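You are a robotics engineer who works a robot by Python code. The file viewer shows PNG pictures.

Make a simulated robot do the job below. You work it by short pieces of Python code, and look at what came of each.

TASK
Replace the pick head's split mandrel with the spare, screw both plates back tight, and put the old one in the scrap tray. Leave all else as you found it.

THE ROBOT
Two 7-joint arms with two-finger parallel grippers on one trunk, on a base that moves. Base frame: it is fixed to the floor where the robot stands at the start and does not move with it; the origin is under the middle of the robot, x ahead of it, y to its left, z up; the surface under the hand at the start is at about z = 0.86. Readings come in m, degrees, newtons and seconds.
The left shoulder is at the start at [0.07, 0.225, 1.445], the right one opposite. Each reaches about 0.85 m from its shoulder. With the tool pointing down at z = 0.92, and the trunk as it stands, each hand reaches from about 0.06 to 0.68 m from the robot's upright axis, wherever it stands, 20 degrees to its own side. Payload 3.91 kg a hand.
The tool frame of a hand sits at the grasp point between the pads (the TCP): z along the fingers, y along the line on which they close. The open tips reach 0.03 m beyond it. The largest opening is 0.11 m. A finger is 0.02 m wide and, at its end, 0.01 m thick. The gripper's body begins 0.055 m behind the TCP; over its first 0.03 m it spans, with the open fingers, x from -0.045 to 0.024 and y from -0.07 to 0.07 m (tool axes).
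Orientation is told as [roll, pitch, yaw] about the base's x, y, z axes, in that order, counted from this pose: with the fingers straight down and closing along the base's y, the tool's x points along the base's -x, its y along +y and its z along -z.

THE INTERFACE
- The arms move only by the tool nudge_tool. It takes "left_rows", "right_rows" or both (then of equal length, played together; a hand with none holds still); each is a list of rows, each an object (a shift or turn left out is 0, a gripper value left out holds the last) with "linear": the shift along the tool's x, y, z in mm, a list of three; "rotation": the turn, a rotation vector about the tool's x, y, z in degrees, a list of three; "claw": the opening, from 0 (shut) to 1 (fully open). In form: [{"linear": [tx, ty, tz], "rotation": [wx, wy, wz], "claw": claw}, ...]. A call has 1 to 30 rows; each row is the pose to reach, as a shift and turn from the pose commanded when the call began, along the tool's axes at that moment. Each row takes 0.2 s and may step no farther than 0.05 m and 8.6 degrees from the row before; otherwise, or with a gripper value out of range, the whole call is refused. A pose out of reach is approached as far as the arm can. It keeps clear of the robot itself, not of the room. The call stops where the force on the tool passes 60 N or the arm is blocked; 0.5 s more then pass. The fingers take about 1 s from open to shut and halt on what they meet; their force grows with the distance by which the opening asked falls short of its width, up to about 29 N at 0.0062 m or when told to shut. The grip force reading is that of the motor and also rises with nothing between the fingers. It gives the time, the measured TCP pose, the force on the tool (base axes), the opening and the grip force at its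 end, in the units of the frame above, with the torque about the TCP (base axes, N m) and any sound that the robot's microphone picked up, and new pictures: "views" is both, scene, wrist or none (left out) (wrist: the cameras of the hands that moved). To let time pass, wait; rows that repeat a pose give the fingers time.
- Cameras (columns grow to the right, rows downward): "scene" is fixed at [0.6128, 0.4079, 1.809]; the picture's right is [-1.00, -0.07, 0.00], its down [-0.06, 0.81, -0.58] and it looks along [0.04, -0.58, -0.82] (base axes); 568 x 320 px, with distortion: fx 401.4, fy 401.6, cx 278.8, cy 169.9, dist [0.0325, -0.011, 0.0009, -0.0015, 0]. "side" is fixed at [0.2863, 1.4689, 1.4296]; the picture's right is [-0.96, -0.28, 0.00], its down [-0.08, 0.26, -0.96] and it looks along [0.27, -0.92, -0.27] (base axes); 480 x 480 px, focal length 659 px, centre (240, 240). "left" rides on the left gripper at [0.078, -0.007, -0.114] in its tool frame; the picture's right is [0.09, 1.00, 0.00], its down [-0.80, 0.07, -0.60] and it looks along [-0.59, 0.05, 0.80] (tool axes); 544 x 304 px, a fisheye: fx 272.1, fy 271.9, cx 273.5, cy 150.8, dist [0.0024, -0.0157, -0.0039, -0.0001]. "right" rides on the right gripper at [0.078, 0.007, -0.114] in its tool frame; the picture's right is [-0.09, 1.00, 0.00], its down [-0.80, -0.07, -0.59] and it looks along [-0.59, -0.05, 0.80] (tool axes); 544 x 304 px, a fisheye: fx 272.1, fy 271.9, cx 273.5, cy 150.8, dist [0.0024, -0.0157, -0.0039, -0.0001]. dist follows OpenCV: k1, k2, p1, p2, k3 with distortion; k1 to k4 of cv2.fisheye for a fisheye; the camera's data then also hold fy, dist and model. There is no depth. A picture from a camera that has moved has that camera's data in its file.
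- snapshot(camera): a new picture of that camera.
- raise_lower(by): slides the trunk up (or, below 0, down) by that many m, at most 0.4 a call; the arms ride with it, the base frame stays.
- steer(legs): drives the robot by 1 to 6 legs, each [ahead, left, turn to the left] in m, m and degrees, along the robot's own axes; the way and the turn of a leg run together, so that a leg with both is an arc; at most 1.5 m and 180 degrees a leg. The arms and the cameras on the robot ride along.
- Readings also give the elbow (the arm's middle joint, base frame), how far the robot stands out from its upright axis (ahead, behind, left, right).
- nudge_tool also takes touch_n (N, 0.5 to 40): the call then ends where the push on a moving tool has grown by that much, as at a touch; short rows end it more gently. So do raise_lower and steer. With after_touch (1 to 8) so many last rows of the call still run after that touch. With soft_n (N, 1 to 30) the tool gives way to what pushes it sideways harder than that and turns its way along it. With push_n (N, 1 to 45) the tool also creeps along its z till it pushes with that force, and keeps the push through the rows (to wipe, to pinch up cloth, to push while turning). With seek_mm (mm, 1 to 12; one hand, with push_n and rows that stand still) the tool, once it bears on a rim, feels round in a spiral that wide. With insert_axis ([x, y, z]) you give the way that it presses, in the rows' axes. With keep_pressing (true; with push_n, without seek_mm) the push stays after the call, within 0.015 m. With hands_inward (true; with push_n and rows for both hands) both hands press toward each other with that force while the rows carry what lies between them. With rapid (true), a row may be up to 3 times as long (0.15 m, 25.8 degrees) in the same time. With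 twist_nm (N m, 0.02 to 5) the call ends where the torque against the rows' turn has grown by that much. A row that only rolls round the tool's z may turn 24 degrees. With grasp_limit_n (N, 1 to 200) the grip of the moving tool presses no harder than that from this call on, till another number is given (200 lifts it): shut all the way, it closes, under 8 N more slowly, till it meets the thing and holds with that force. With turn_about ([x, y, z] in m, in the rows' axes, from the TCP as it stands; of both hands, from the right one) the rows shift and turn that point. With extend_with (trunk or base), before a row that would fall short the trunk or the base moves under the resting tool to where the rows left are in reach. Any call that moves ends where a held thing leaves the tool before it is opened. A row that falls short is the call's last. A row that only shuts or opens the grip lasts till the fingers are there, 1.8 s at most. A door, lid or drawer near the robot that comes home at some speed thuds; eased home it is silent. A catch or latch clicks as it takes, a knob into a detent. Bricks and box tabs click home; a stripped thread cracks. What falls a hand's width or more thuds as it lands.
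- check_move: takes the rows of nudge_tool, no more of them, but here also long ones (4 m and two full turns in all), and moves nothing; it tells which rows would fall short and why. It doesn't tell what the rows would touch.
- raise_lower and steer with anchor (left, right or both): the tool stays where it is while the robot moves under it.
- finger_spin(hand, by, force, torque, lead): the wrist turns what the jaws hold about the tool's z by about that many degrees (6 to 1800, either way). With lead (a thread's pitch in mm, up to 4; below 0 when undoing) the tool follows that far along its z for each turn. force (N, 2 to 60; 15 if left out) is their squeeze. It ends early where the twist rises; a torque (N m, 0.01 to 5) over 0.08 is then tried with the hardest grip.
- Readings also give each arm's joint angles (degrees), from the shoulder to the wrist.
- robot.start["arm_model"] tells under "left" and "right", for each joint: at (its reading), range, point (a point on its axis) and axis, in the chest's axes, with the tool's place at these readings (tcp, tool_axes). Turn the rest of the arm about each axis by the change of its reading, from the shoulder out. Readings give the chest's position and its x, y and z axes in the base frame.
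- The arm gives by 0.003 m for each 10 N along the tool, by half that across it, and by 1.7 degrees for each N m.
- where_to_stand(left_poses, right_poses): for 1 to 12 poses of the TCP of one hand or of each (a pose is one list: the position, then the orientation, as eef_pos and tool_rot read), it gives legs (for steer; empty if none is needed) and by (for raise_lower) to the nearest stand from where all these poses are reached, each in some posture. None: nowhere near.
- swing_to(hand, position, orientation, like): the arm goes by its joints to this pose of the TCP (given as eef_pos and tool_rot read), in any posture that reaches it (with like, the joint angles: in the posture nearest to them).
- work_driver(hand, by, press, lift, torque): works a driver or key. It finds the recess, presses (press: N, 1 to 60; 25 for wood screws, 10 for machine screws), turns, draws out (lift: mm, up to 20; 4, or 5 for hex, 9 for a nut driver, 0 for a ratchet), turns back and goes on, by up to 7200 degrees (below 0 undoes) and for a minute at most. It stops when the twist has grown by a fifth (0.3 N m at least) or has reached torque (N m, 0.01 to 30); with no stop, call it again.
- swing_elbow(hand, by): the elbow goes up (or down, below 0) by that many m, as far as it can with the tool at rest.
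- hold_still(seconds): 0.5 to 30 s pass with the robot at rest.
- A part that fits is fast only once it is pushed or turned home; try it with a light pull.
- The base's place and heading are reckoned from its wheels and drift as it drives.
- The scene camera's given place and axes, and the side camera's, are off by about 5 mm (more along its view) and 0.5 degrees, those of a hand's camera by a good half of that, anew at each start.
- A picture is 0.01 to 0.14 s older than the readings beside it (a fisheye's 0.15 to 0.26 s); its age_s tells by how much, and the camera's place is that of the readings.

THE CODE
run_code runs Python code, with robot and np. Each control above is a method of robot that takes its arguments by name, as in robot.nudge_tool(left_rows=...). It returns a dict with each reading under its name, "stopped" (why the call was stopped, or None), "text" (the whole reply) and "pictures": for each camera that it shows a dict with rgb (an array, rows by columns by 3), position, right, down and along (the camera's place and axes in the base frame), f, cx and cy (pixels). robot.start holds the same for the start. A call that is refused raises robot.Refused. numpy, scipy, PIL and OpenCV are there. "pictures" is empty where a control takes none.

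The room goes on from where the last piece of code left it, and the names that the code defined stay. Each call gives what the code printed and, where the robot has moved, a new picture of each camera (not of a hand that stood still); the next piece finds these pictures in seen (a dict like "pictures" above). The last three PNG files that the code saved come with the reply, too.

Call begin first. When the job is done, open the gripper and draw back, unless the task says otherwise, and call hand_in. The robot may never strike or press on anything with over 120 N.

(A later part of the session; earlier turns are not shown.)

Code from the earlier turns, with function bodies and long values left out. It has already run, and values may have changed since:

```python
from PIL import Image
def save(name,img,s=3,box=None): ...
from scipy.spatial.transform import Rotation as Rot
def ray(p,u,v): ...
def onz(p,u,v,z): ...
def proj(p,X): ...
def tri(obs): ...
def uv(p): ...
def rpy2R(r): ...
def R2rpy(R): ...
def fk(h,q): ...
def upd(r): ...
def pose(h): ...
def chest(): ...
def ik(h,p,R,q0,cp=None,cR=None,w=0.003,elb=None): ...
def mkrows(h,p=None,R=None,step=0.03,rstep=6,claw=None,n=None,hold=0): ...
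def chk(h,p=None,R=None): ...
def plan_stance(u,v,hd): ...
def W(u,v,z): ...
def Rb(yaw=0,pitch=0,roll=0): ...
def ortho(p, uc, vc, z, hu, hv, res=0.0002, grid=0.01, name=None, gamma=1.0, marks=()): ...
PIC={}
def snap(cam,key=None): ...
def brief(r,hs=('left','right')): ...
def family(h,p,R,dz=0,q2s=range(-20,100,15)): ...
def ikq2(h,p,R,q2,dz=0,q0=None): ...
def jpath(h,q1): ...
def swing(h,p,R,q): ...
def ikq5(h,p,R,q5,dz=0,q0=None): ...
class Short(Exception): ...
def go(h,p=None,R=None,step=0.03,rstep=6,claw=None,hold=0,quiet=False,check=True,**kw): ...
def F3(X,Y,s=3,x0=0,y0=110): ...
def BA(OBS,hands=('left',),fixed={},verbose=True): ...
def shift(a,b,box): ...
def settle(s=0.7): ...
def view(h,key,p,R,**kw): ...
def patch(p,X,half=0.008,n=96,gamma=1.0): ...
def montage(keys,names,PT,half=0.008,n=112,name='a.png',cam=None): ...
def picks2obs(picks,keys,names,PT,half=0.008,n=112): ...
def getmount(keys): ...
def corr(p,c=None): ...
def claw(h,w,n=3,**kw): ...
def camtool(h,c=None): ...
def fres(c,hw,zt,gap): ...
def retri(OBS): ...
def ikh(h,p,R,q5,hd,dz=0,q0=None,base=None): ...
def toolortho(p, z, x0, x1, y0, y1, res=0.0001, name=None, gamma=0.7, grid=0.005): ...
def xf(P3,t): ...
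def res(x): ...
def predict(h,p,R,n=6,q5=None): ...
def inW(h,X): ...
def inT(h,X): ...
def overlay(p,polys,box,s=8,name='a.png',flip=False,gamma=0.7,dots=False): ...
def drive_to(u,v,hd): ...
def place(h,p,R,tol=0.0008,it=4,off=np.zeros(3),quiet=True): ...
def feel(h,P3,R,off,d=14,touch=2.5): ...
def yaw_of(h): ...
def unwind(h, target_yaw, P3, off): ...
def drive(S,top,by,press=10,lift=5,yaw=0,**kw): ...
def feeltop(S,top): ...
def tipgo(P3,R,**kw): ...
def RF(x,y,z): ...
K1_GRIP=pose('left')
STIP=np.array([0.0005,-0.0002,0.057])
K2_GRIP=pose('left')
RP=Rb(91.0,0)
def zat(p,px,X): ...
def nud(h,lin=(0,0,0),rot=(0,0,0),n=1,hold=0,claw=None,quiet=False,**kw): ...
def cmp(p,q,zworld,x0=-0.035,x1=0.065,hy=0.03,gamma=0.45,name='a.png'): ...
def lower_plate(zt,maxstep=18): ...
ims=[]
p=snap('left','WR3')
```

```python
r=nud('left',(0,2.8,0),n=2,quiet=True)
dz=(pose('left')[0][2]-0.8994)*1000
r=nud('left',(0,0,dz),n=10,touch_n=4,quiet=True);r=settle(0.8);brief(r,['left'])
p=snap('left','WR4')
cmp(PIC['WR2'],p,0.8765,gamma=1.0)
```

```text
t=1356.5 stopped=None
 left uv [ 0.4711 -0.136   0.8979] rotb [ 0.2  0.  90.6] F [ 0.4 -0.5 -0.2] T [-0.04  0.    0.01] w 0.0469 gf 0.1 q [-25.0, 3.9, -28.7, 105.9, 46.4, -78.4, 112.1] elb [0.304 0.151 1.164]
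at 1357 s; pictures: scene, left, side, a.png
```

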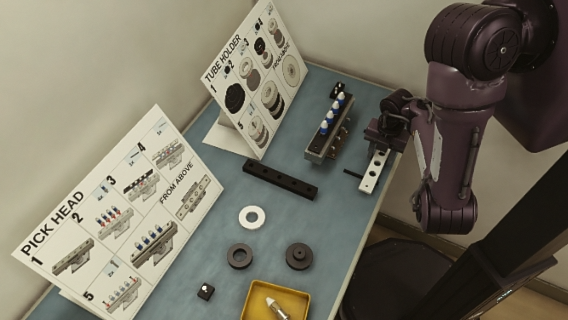

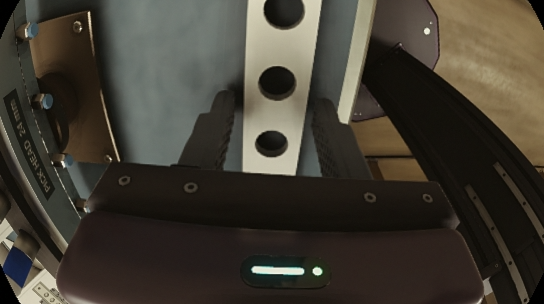

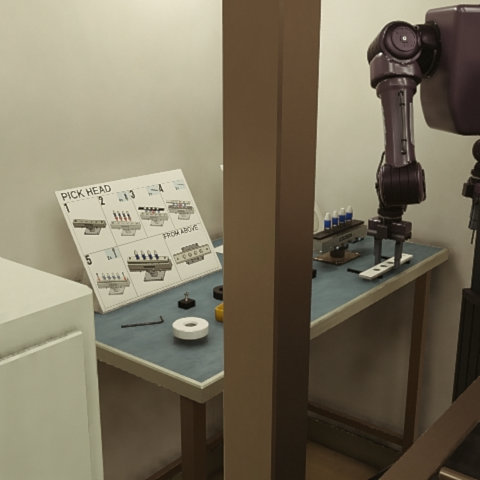

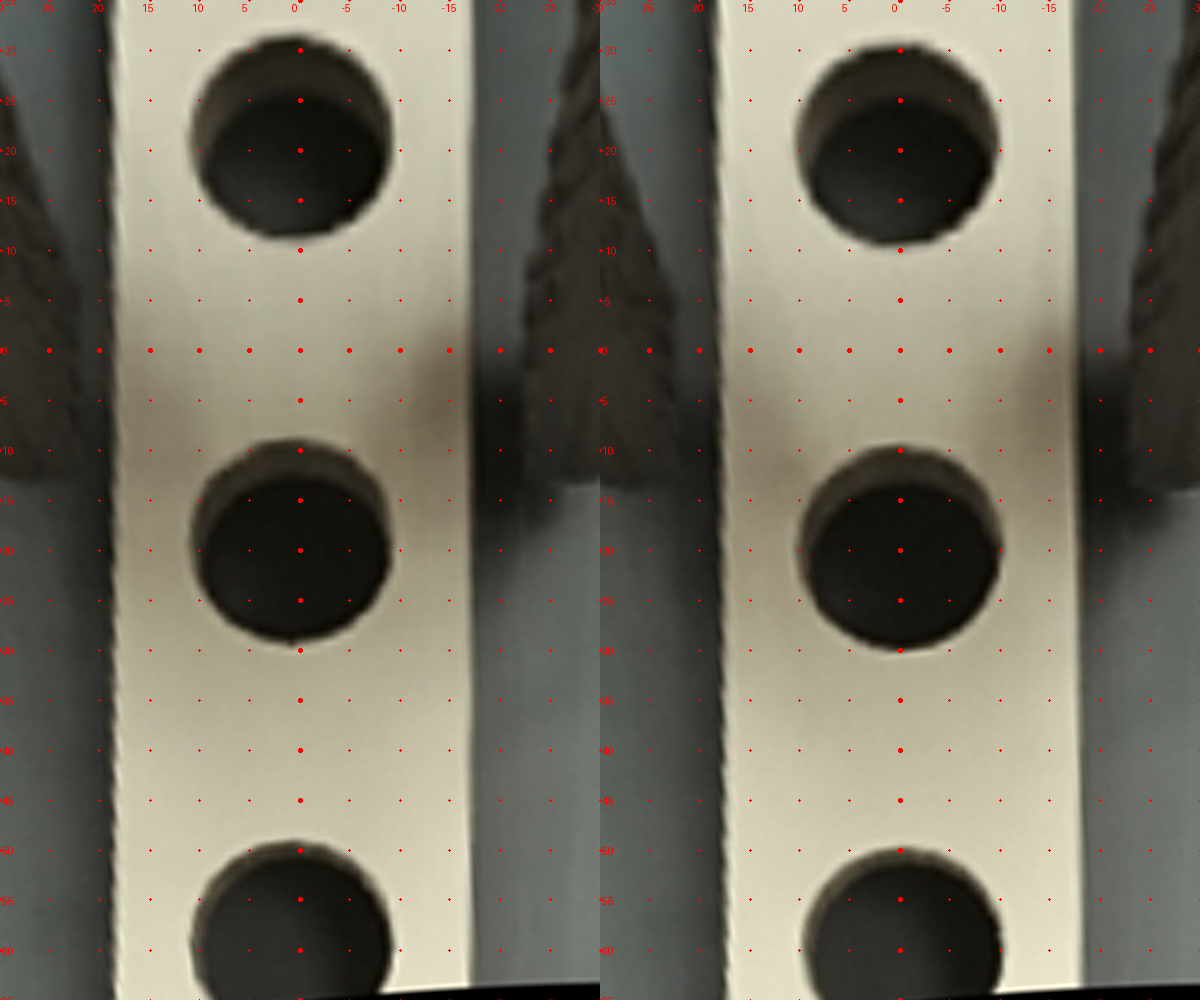

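```python
r=nud('left',(0.4,0,0),rot=(0,0,-0.35),n=1,quiet=True)
r=claw('left',0.038,n=3);r=claw('left',0.0,n=5,grasp_limit_n=200);r=settle(0.6);brief(r,['left'])
p=snap('left','WR5')
r=nud('left',(0,0,-12),n=6,quiet=True);r=settle(0.8);brief(r,['left'])
q=snap('left','WR6')
A=toolortho(PIC['W4'],0.023,-0.035,0.065,-0.03,0.03,gamma=1.0);B=toolortho(q,0.023,-0.035,0.065,-0.03,0.03,gamma=1.0)
Image.fromarray(np.hstack([np.array(A),np.array(B)])).save('a.png')
```

```text
t=1360.4 stopped=None
 left uv [ 0.4724 -0.1368  0.8981] rotb [ 0.3 -0.1 91.1] F [ 1.   0.1 -0.9] T [-0.02  0.    0.01] w 0.0354 gf 29.2 q [-24.6, 4.0, -28.8, 105.6, 46.8, -78.7, 112.3] elb [0.304 0.149 1.162]
t=1362.9 stopped=None
 left uv [ 0.4727 -0.1392  0.9112] rotb [ 0.3 -0.1 91.1] F [ 0.4  0.2 -1. ] T [-0.04 -0.03  0.02] w 0.0354 gf 29.1 q [-23.5, 6.6, -31.5, 107.6, 49.2, -81.3, 113.3] elb [0.318 0.157 1.16 ]
at 1363 s; pictures: scene, left, side, a.png
```

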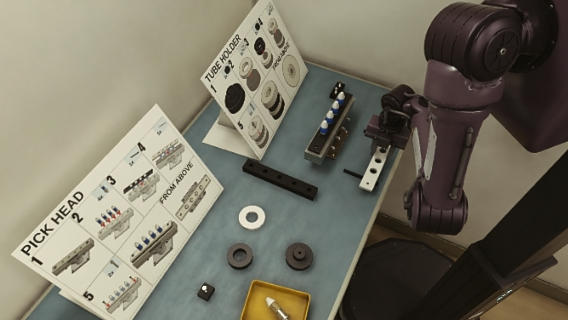

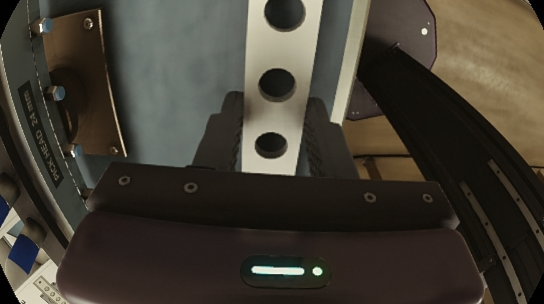

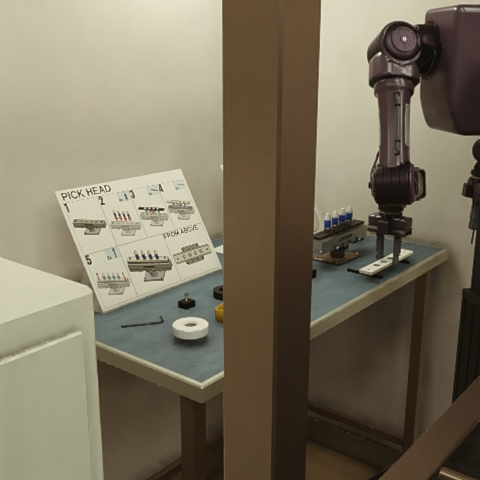

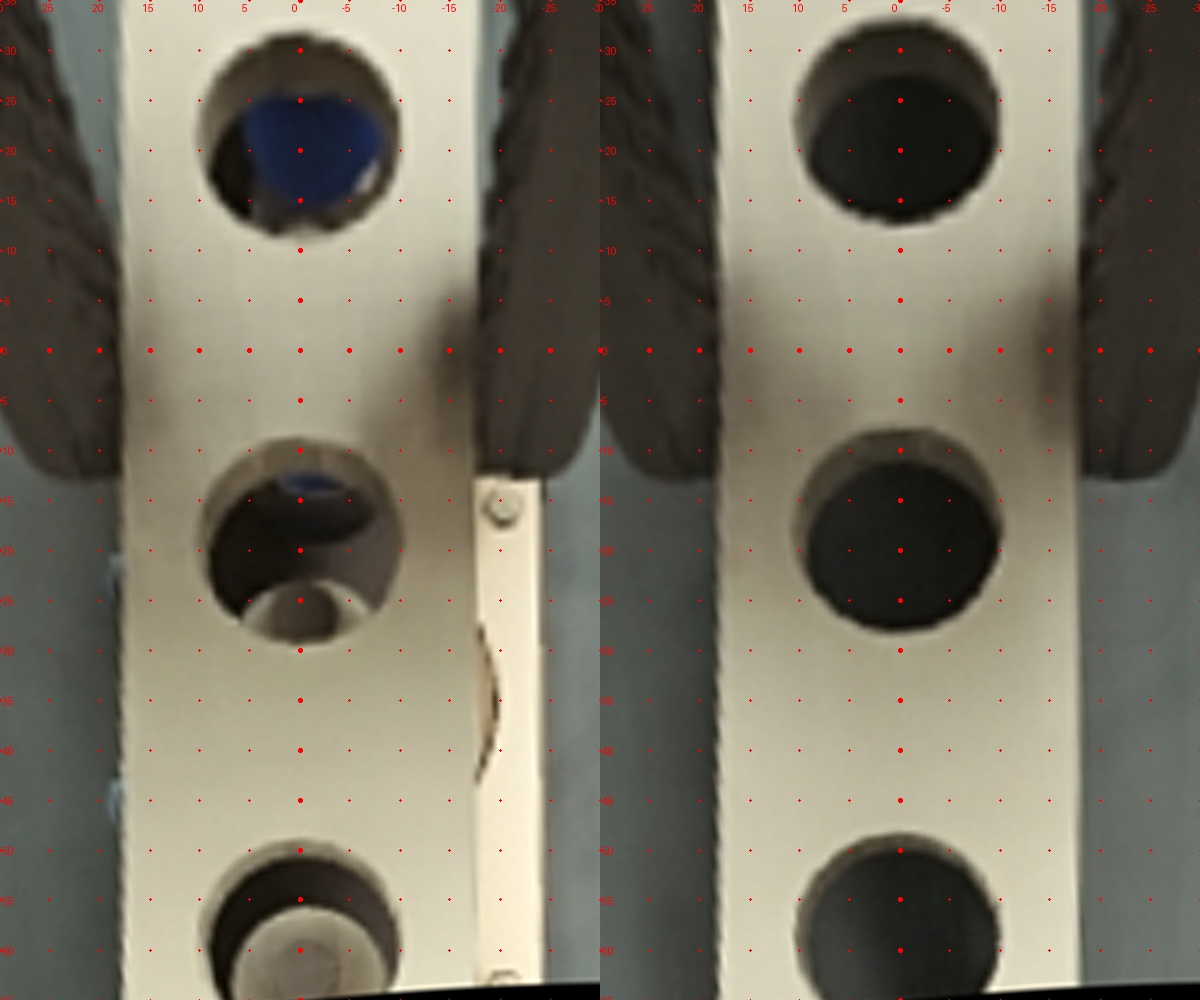

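```python
go('left',W(0.50,-0.138,0.97),RP,step=0.015,quiet=True)
go('left',W(0.56,-0.138,1.046),RP,step=0.015,quiet=True)
go('left',W(0.634,-0.1378,1.046),RP,step=0.012,quiet=True)
r=settle(0.8);brief(r,['left'])
q=snap('left','WP0')
A=toolortho(PIC['W4'],0.023,-0.035,0.065,-0.03,0.03,gamma=0.7);B=toolortho(q,0.023,-0.035,0.065,-0.03,0.03,gamma=0.7)
Image.fromarray(np.hstack([np.array(A),np.array(B)])).save('a.png')
```

```text
t=1368.6 stopped=None
 left uv [ 0.6358 -0.1397  1.046 ] rotb [ 0.2  0.  91.1] F [-0.5  0.4 -0.6] T [-0.01 -0.   -0.04] w 0.0354 gf 29.0 q [-1.7, 18.2, -20.4, 113.4, 48.4, -112.3, 106.3] elb [0.443 0.132 1.156]
at 1369 s; pictures: scene, left, side, a.png
```

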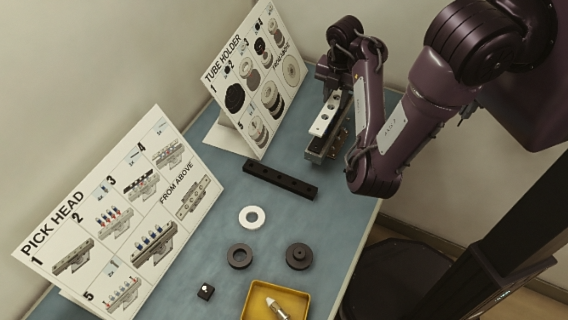

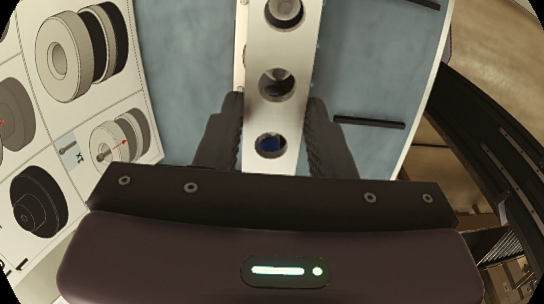

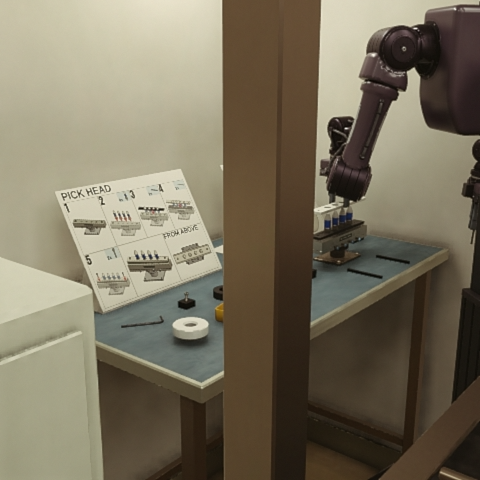

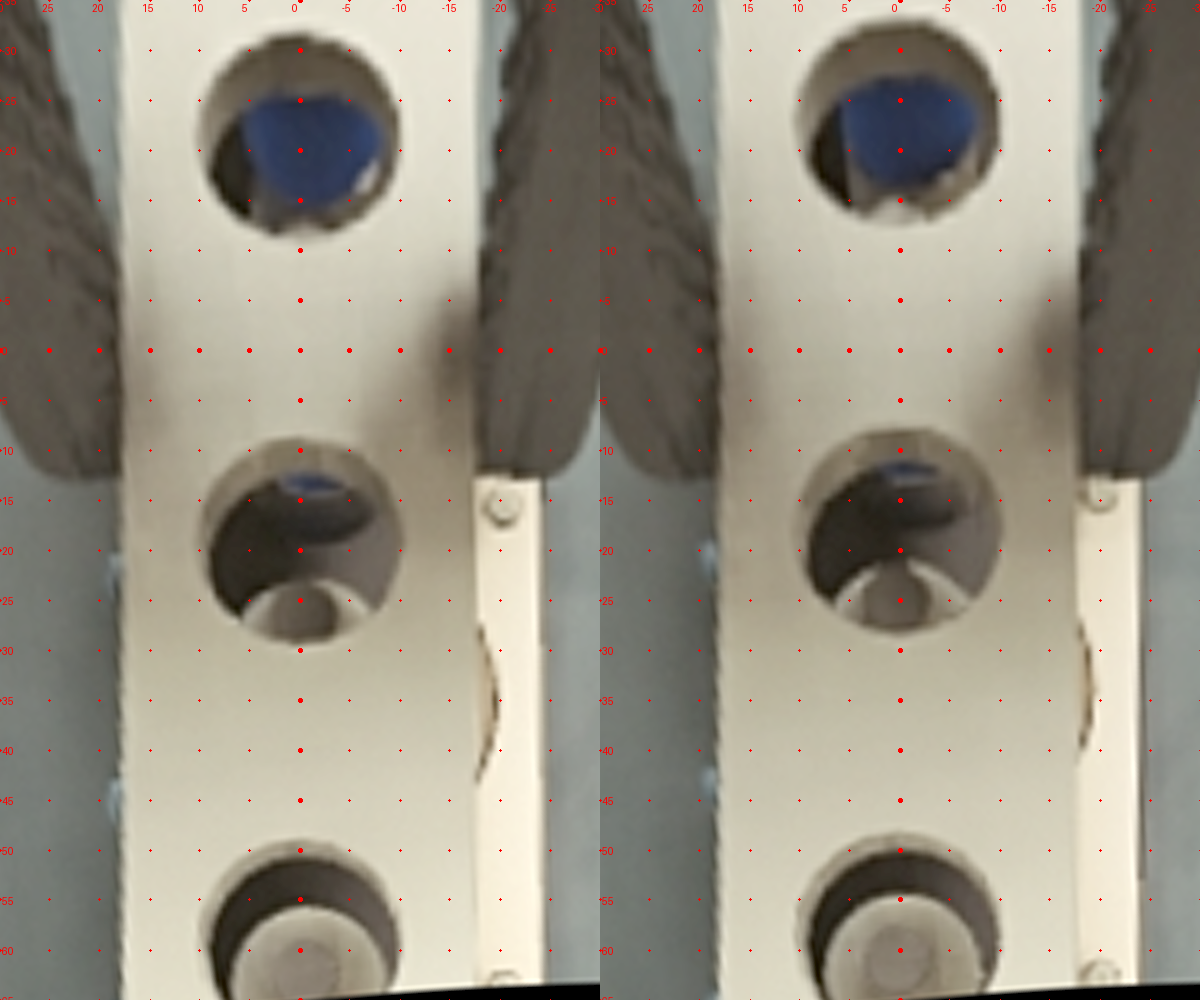

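```python
r=nud('left',(-1.1,0.6,0),n=2,quiet=True)
st=lower_plate(0.9822)
q=snap('left','WP1')
A=toolortho(PIC['W0'],0.023,-0.035,0.065,-0.03,0.03,gamma=0.7);B=toolortho(q,0.0217,-0.035,0.065,-0.03,0.03,gamma=0.7)
Image.fromarray(np.hstack([np.array(A),np.array(B)])).save('a.png')
```

```text
t=1373.9 stopped=None
 left uv [ 0.6345 -0.1376  1.0286] rotb [ 0.2  0.  91.1] F [ 0.2 -0.1 -0.3] T [-0.01  0.01  0.01] w 0.0354 gf 28.9 q [-3.2, 16.3, -19.6, 111.4, 49.1, -109.0, 104.3] elb [0.435 0.131 1.153]
t=1378.3 stopped=None
 left uv [ 0.634  -0.1384  1.0074] rotb [ 0.2  0.1 91.1] F [ 0.6 -1.1 -0.3] T [-0.04  0.02 -0.02] w 0.0354 gf 29.0 q [-4.3, 13.6, -18.3, 108.7, 49.7, -105.3, 101.8] elb [0.422 0.126 1.147]
t=1381.7 stopped=stopped in row 14 (left hand): the force on the tool changed by as much as was asked; the commanded pose now lies on the row's line, as far along as the tool got
 left uv [ 0.6342 -0.1368  0.9959] rotb [ 0.2  0.1 91.1] F [-0.1 -2.5 -0.1] T [-0.1  -0.03  0.04] w 0.0354 gf 28.8 q [-4.8, 11.9, -17.4, 107.0, 49.9, -103.1, 100.2] elb [0.414 0.12  1.149]
  >> stopped in row 14 (left hand): the force on the tool changed by as much as was asked; the commanded pose now lies on the row's line, as far along as the tool got
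t=1382.5 stopped=None
 left uv [ 0.6342 -0.1368  0.9959] rotb [ 0.2  0.1 91.1] F [-0.3 -2.8 -1.5] T [-0.06 -0.01 -0.02] w 0.0354 gf 29.1 q [-4.9, 11.9, -17.4, 107.0, 49.9, -103.1, 100.2] elb [0.414 0.12  1.149]
at 1382 s; pictures: scene, left, side, a.png
```

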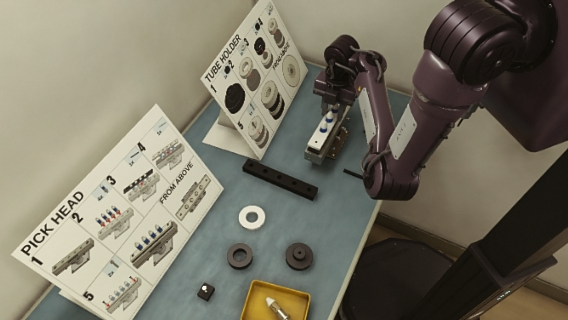

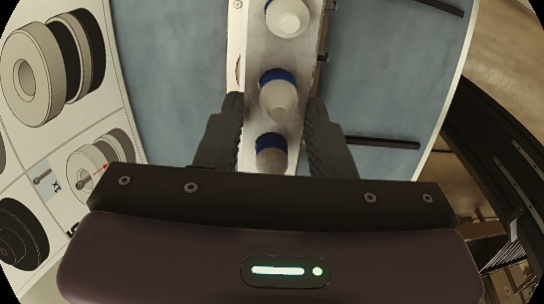

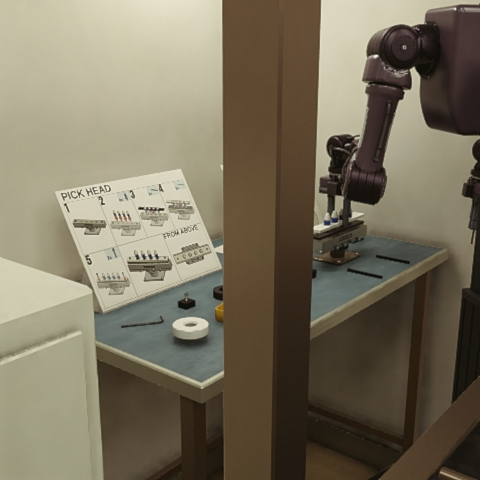

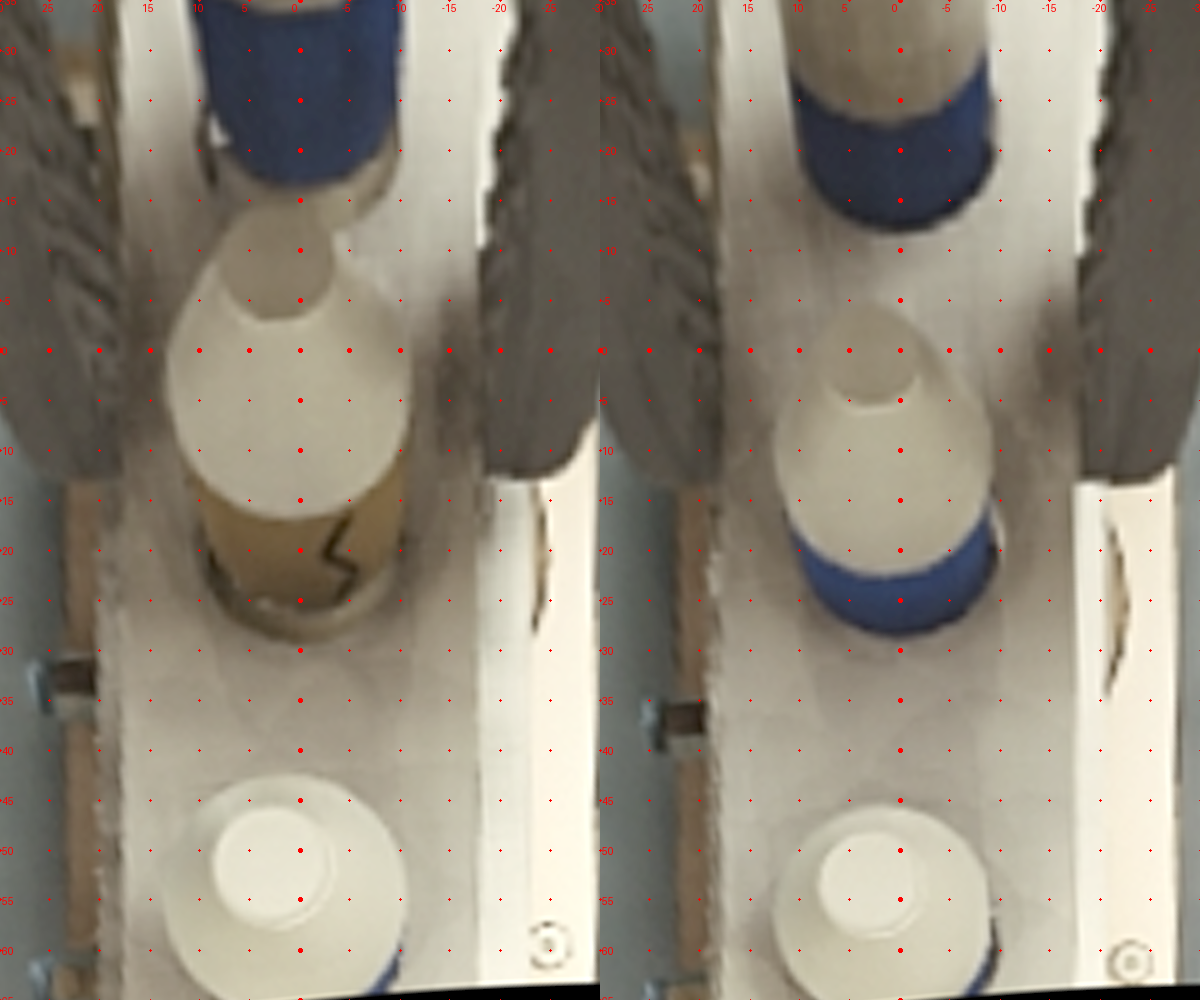

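```python
r=nud('left',(0.9,0.3,0),n=2,quiet=True);r=settle(0.6);brief(r,['left'])
st=lower_plate(0.9822)
q=snap('left','WP2')
A=toolortho(PIC['W0'],0.023,-0.035,0.065,-0.03,0.03,gamma=0.7);B=toolortho(q,0.0217,-0.035,0.065,-0.03,0.03,gamma=0.7)
Image.fromarray(np.hstack([np.array(A),np.array(B)])).save('a.png')
```

```text
t=1383.7 stopped=None
 left uv [ 0.6333 -0.1379  0.9947] rotb [ 0.2  0.1 91.1] F [-0.  -2.7 -0.5] T [-0.04 -0.01  0.  ] w 0.0354 gf 28.9 q [-4.8, 11.8, -17.5, 106.7, 49.9, -103.0, 100.3] elb [0.414 0.12  1.147]
t=1386.9 stopped=stopped in row 13 (left hand): the force on the tool changed by as much as was asked; the commanded pose now lies on the row's line, as far along as the tool got
 left uv [ 0.6349 -0.1377  0.9829] rotb [ 0.3  0.1 91.1] F [-1.  -1.3 -1.5] T [-0.01  0.02  0.02] w 0.0354 gf 29.3 q [-5.2, 9.9, -16.3, 104.8, 49.9, -100.6, 98.6] elb [0.409 0.113 1.146]
  >> stopped in row 13 (left hand): the force on the tool changed by as much as was asked; the commanded pose now lies on the row's line, as far along as the tool got
t=1387.7 stopped=None
 left uv [ 0.6349 -0.1376  0.9831] rotb [ 0.2  0.2 91.1] F [-0.7 -3.5 -0.8] T [-0.08 -0.04  0.05] w 0.0354 gf 28.9 q [-5.3, 9.8, -16.3, 105.0, 49.9, -100.5, 98.5] elb [0.403 0.114 1.148]
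at 1388 s; pictures: scene, left, side, a.png
```

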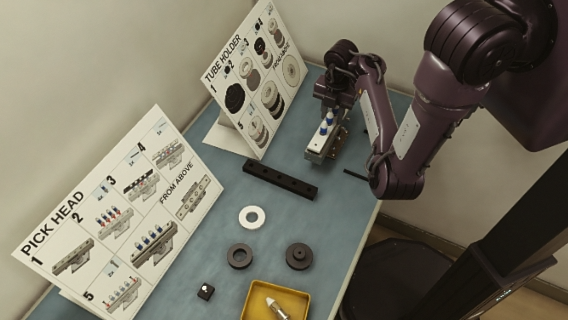

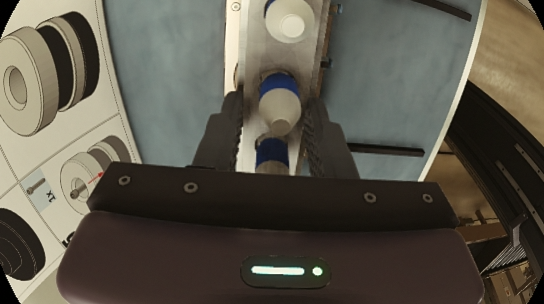

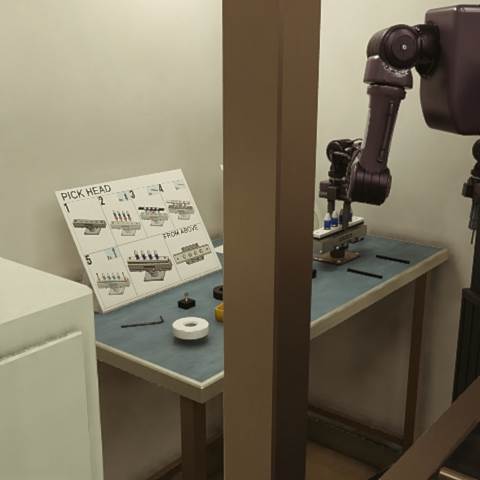

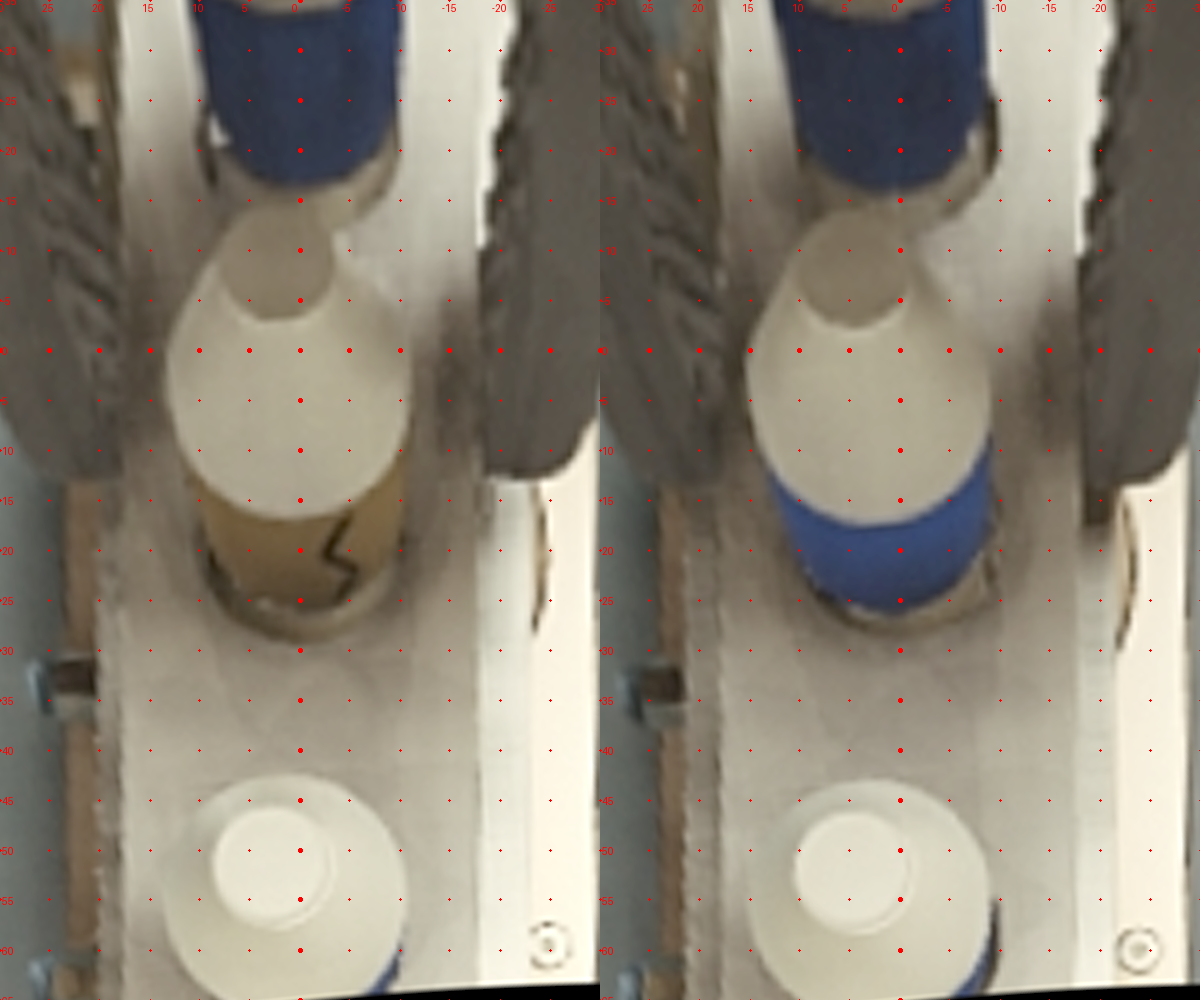

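```python
r=nud('left',(1.5,1.5,0),n=3,quiet=True);r=settle(0.8);brief(r,['left'])
r=nud('left',(0,0,4),n=8,touch_n=4,quiet=True);r=settle(0.8);brief(r,['left'])
q=snap('left','WP3')
A=toolortho(PIC['W0'],0.023,-0.035,0.065,-0.03,0.03,gamma=0.7);B=toolortho(q,0.0217,-0.035,0.065,-0.03,0.03,gamma=0.7)
Image.fromarray(np.hstack([np.array(A),np.array(B)])).save('a.png')
```

```text
t=1389.3 stopped=None
 left uv [ 0.6318 -0.1379  0.982 ] rotb [ 0.2  0.1 91.1] F [ 1.9  0.4 -0.3] T [-0.   -0.04  0.  ] w 0.0354 gf 29.4 q [-5.4, 10.1, -16.8, 105.0, 50.0, -100.5, 99.0] elb [0.406 0.115 1.147]
t=1390.7 stopped=stopped in row 4 (left hand): the force on the tool changed by as much as was asked; the commanded pose now lies on the row's line, as far along as the tool got
 left uv [ 0.6331 -0.1378  0.9821] rotb [ 0.2  0.  91.1] F [-0.2 -0.4 -0.6] T [0.01 0.02 0.05] w 0.0354 gf 29.1 q [-5.3, 10.0, -16.7, 104.9, 50.0, -100.6, 98.9] elb [0.406 0.115 1.146]
  >> stopped in row 4 (left hand): the force on the tool changed by as much as was asked; the commanded pose now lies on the row's line, as far along as the tool got
t=1391.5 stopped=None
 left uv [ 0.6328 -0.138   0.9822] rotb [ 0.2  0.  91.1] F [-0.3 -0.5 -1.2] T [0.01 0.04 0.05] w 0.0354 gf 29.2 q [-5.3, 10.0, -16.7, 104.9, 50.0, -100.6, 98.9] elb [0.404 0.113 1.143]
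at 1392 s; pictures: scene, side, a.png
```

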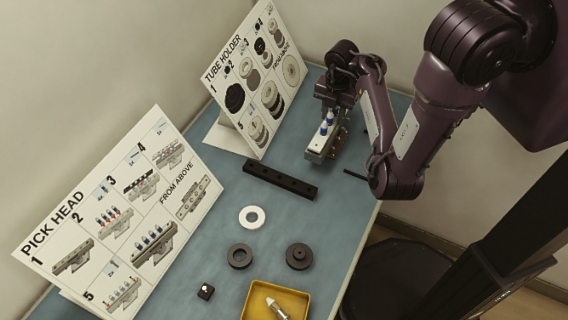

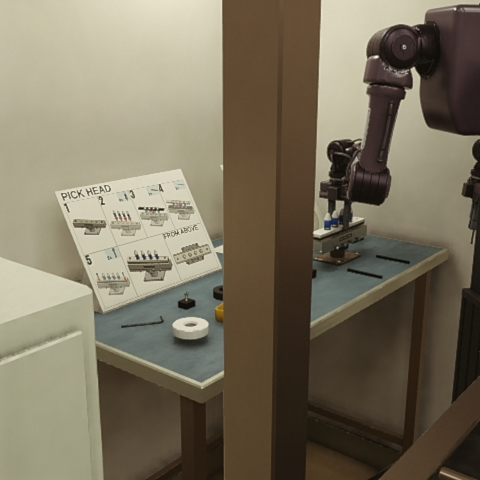

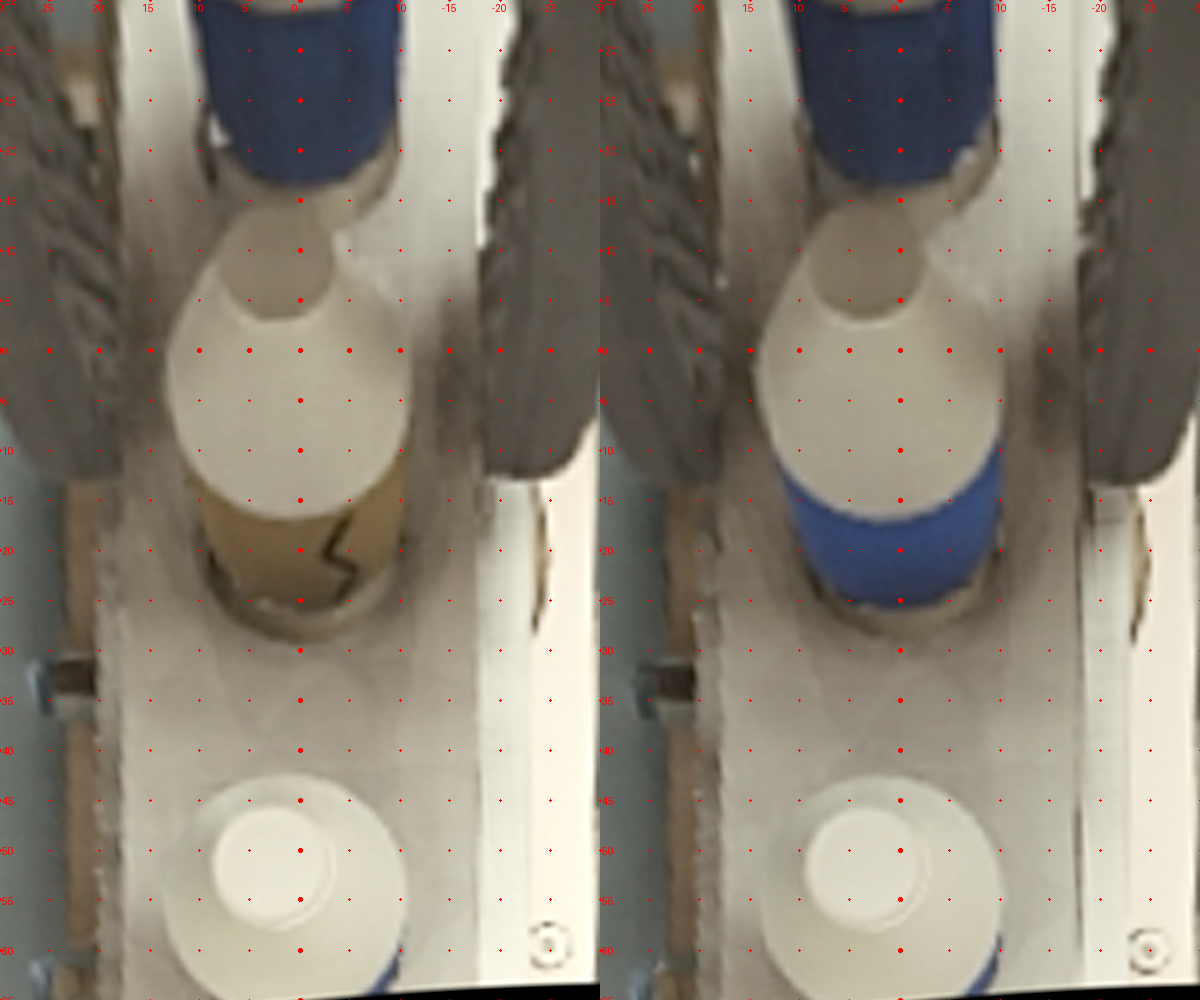

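```python
r=nud('left',(0,0,2.5),n=5,touch_n=7,quiet=True);r=settle(0.6);brief(r,['left'])
r=claw('left',0.045,n=5);r=settle(0.6);brief(r,['left'])
r=nud('left',(0,0,-15),n=5,quiet=True,touch_n=6)
r=go('left',W(0.6340,-0.138,1.046),RP,step=0.012,quiet=True)
ims=[]
for key,v,vc in [('WhB',-0.194,-0.2445),('WhA',0.019,-0.030)]:
    r=go('left',W(0.6300,v,1.046),RP,step=0.02);r=settle(0.7)
    p=snap('left',key)
    ims.append(np.array(ortho(corr(p),0.634,vc,0.960,0.025,0.025,res=0.0001,gamma=0.7,grid=0.005)))
Image.fromarray(np.hstack(ims)).save('a.png')
```

```text
t=1393.3 stopped=None
 left uv [ 0.6322 -0.1394  0.9812] rotb [-0.1  0.1 91.1] F [0.4 1.1 3.4] T [ 0.19 -0.04  0.03] w 0.0354 gf 28.8 q [-5.2, 9.9, -16.8, 104.7, 50.0, -100.3, 99.0] elb [0.407 0.112 1.146]
t=1395.7 stopped=None
 left uv [ 0.6321 -0.1396  0.9814] rotb [ 0.2  0.  91.1] F [ 0.5 -0.9  0.5] T [-0.01 -0.   -0.01] w 0.0454 gf 0.2 q [-5.1, 9.9, -16.7, 104.6, 49.9, -100.5, 98.9] elb [0.404 0.115 1.145]
t=1399.9 stopped=None
 left uv [ 0.6272 -0.1949  1.0442] rotb [-0.3 -0.3 91.1] F [-1.  -0.1  0.1] T [ 0.04 -0.05 -0.01] w 0.0454 gf 0.1 q [6.1, 14.9, -27.6, 106.7, 46.7, -111.8, 113.2] elb [0.465 0.098 1.155]
t=1403.3 stopped=None
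 left uv [0.6322 0.0246 1.0463] rotb [-0.1  0.1 90.7] F [ 0.1  0.3 -1.2] T [ 0.   -0.03 -0.01] w 0.0454 gf 0.0 q [-24.8, 15.4, 5.7, 126.5, 54.7, -110.2, 78.7] elb [0.355 0.201 1.172]
at 1404 s; pictures: scene, left, side, a.png
```

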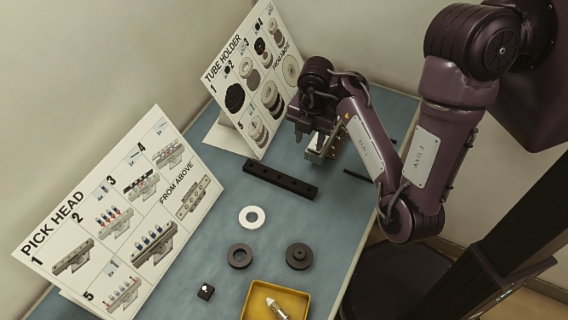

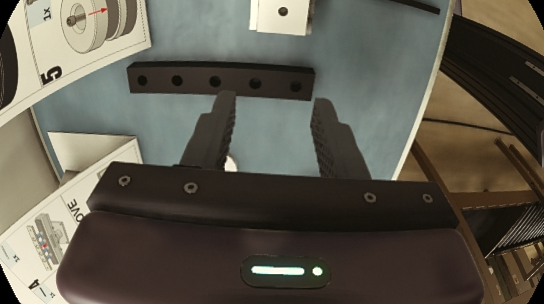

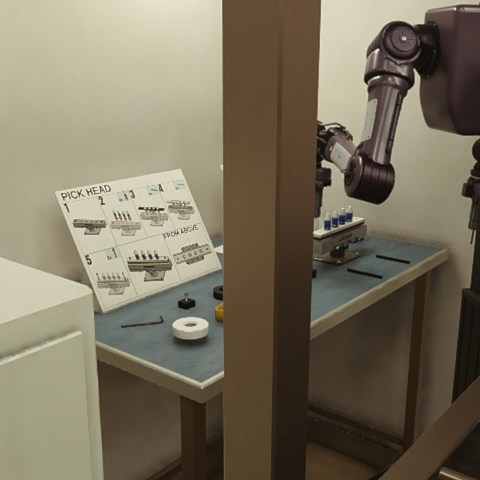

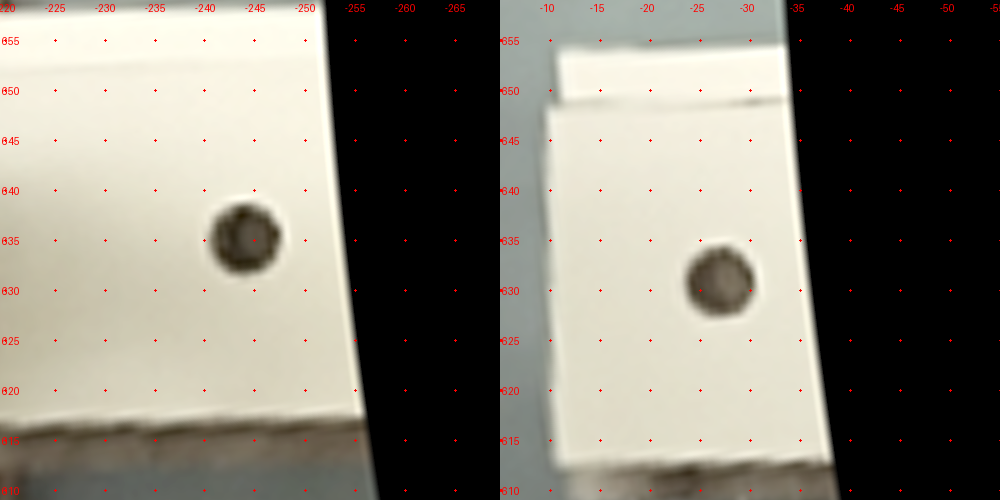

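```python
def yawb(R): return np.round(R2rpy(Rot.from_euler('z',23.3,degrees=True).as_matrix()@R),1)
for k in ['SB0','SB1','SB2','SB3','HK1','HK2','HK3','HK4','HK5','SA0','SA1','SA2','SA3','SA4','HK6','HK7','HK8','HK9']: print(k,uv(PIC[k]['tcp']),yawb(PIC[k]['R']))
print(STIP, uv(K1_GRIP), uv(K2_GRIP))
claw('left',0.020,n=3)
go('left',W(0.69,-0.04,1.04),Rb(45),step=0.02)
go('left',W(0.69,-0.24,1.03),Rb(10),step=0.02)
go('left',W(0.6925,-0.3236,0.99),Rb(10),step=0.02)
r=go('left',W(0.6922,-0.3236,0.945),Rb(10),step=0.012);r=settle(0.7)
p=snap('left','HK10')
toolortho(p,p['tcp'][2]-0.8954,-0.03,0.03,-0.03,0.05,name='a.png',gamma=0.6)
Image.fromarray(p['rgb']).resize((1088,608),Image.LANCZOS).save('b.png')
```

```text
SB0 [ 0.6355 -0.245   0.9918] [ 0.  -0.2 10.3]
SB1 [ 0.6362 -0.2442  0.9925] [ 0.1 -0.2 10.3]
SB2 [ 0.6349 -0.2446  1.0164] [ 0.1 -0.2 10.3]
SB3 [ 0.6359 -0.244   1.0324] [ 0.1 -0.1 10.3]
HK1 [ 0.694  -0.3236  0.947 ] [ 0.   0.  10.2]
HK2 [ 0.6933 -0.3223  0.9357] [ 0.   0.  10.2]
HK3 [ 0.6927 -0.3224  0.9191] [ 0.   0.  10.2]
HK4 [ 0.693  -0.3238  0.919 ] [ 0.1  0.  10.2]
HK5 [ 0.6969 -0.3221  1.028 ] [ 0.2  0.1 14.7]
SA0 [ 0.6302 -0.0293  0.9933] [-0.4  0.  34.6]
SA1 [ 0.6306 -0.029   0.9944] [-0.3  0.1 34.6]
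SA2 [ 0.6306 -0.029   0.9944] [-0.4  0.1 34.6]
SA3 [ 0.6329 -0.0293  0.9993] [  0.4   0.  174.8]
SA4 [ 0.6311 -0.0274  1.0339] [  0.5   0.1 174.8]
HK6 [ 0.6946 -0.3579  0.9469] [-0.3  0.   9.6]
HK7 [ 0.6955 -0.3587  0.938 ] [-0.3  0.   9.6]
HK8 [ 0.6934 -0.3586  0.9193] [-0.1  0.2  9.6]
HK9 [ 0.6919 -0.3465  1.0183] [-0.1  0.1 15. ]
Traceback (most recent call last):
  File "code131", line 3, in <module>
    print(STIP, uv(K1_GRIP), uv(K2_GRIP))
                ~~^^^^^^^^^
  File "code3", line 4, in uv
    def uv(p): return np.array([p@U,p@V,p[2]])
                                ~^~
ValueError: setting an array element with a sequence. The requested array has an inhomogeneous shape after 2 dimensions. The detected shape was (2, 3) + inhomogeneous part.
at 1404 s; pictures: none, as the robot has not moved
```

```python
print(STIP, uv(K1_GRIP[0]), uv(K2_GRIP[0]))
claw('left',0.020,n=3)
go('left',W(0.69,-0.04,1.04),Rb(45),step=0.02)
go('left',W(0.69,-0.24,1.03),Rb(10),step=0.02)
go('left',W(0.6925,-0.3236,0.99),Rb(10),step=0.02)
r=go('left',W(0.6922,-0.3236,0.945),Rb(10),step=0.012);r=settle(0.7)
p=snap('left','HK10')
toolortho(p,p['tcp'][2]-0.8954,-0.03,0.03,-0.05,0.03,name='a.png',gamma=0.6)
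Image.fromarray(p['rgb']).resize((1088,608),Image.LANCZOS).save('b.png')
```

```text
[ 0.0005 -0.0002  0.057 ] [ 0.6927 -0.3224  0.9191] [ 0.6934 -0.3586  0.9193]
t=1407.2 stopped=None
 left uv [ 0.6899 -0.0456  1.0412] rotb [-0.1  0.3 45.2] F [ 0.2  0.4 -0.3] T [-0.01 -0.    0.02] w 0.0202 gf 0.1 q [-8.7, 11.4, 4.3, 114.0, 38.2, -109.9, 45.6] elb [0.403 0.133 1.15 ]
t=1409.7 stopped=None
 left uv [ 0.6885 -0.2386  1.0291] rotb [ 0.1 -0.2 10. ] F [-0.1  0.3  0.8] T [ 0.03 -0.01 -0.01] w 0.0202 gf 0.1 q [13.3, 3.2, -14.4, 91.3, 24.7, -104.6, 39.0] elb [0.458 0.026 1.156]
t=1411.7 stopped=None
 left uv [ 0.6924 -0.3257  0.9896] rotb [ 0.2 -0.1 10. ] F [-0.2 -0.2  0.2] T [-0.01  0.02  0.02] w 0.0202 gf 0.0 q [24.7, -5.8, -16.1, 67.9, 24.0, -93.5, 42.6] elb [ 0.473 -0.045  1.179]
t=1413.1 stopped=None
 left uv [ 0.6928 -0.3225  0.9449] rotb [ 0.1  0.4 10. ] F [-0.4  0.5  0.6] T [ 0.01  0.01 -0.01] w 0.0202 gf 0.0 q [24.8, -7.8, -12.2, 60.3, 22.2, -86.0, 41.7] elb [ 0.466 -0.055  1.18 ]
at 1414 s; pictures: scene, left, side, a.png, b.png
```

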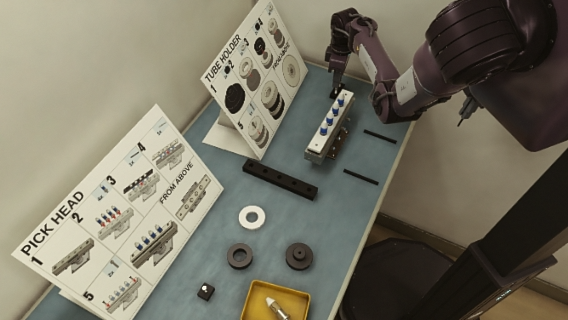

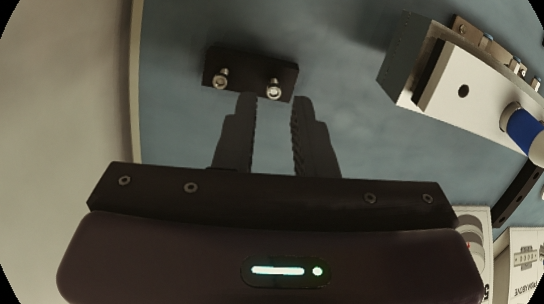

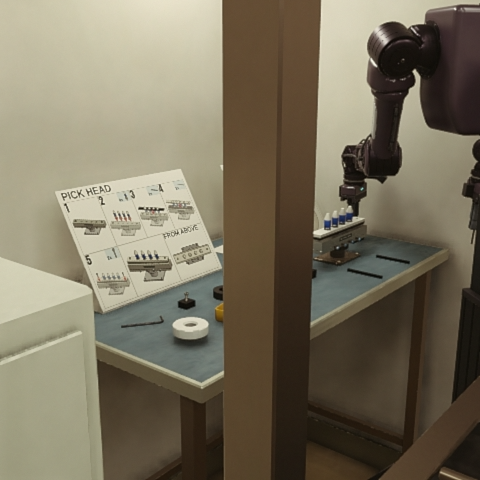

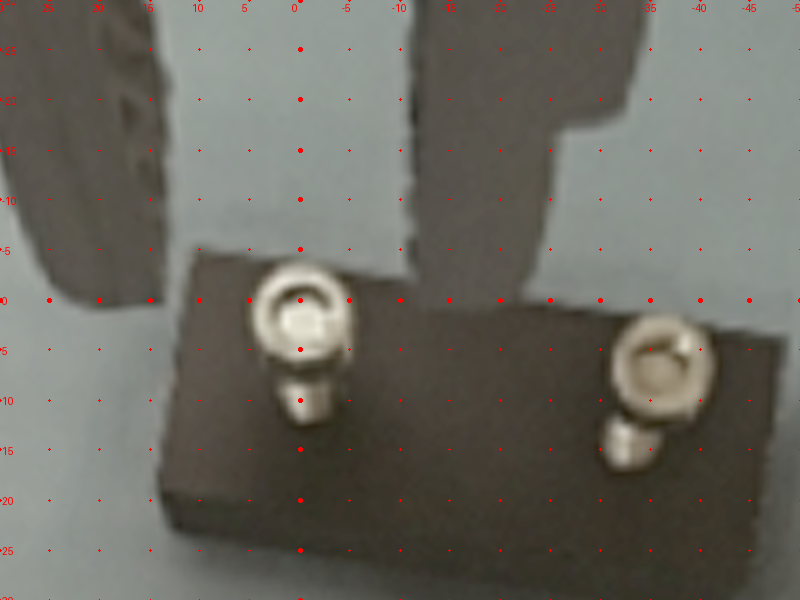

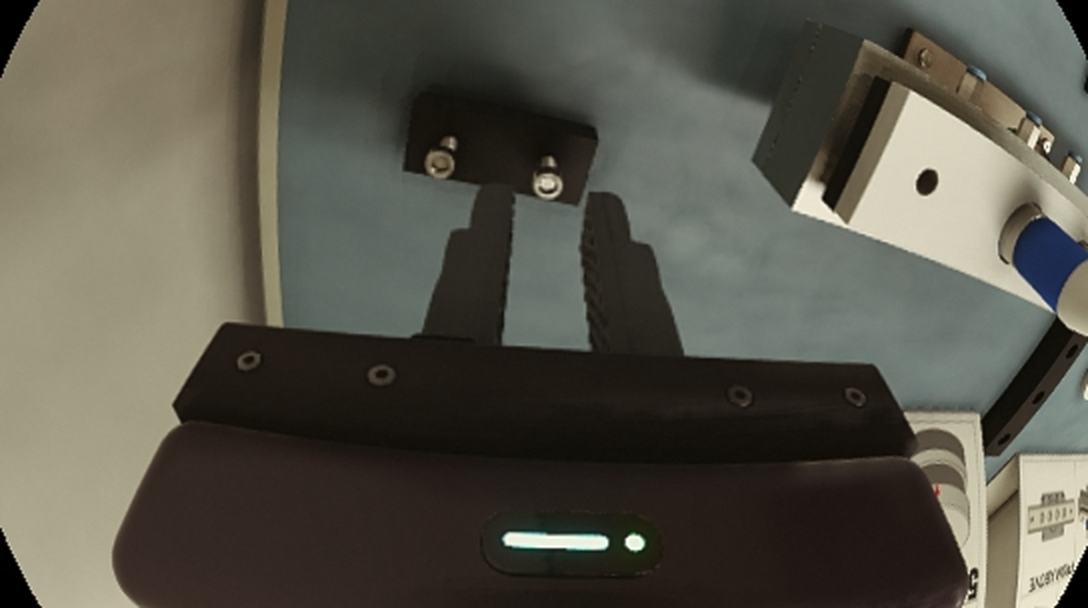

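```python
r=nud('left',(0.7,-0.3,14),n=6,quiet=True)
r=settle(0.4)
dz=(pose('left')[0][2]-0.9187)*1000
r=nud('left',(0,0,dz),n=10,touch_n=3,quiet=True);r=settle(0.8);brief(r,['left'])
p=snap('left','HK11')
A=toolortho(PIC['HK3'],0.023,-0.02,0.03,-0.025,0.025,gamma=0.6);B=toolortho(p,0.023,-0.02,0.03,-0.025,0.025,gamma=0.6)
Image.fromarray(np.hstack([np.array(A),np.array(B)])).save('a.png')
```

```text
Traceback (most recent call last):
  File "code133", line 2, in <module>
    r=settle(0.4)
  File "code26", line 2, in settle
    def settle(s=0.7): return upd(robot.hold_still(seconds=s))
                                  ~~~~~~~~~~~~~~~~^^^^^^^^^^^
Refused: 0.4 is not a number from 0.5 to 30
at 1415 s; pictures: scene, left, side
```

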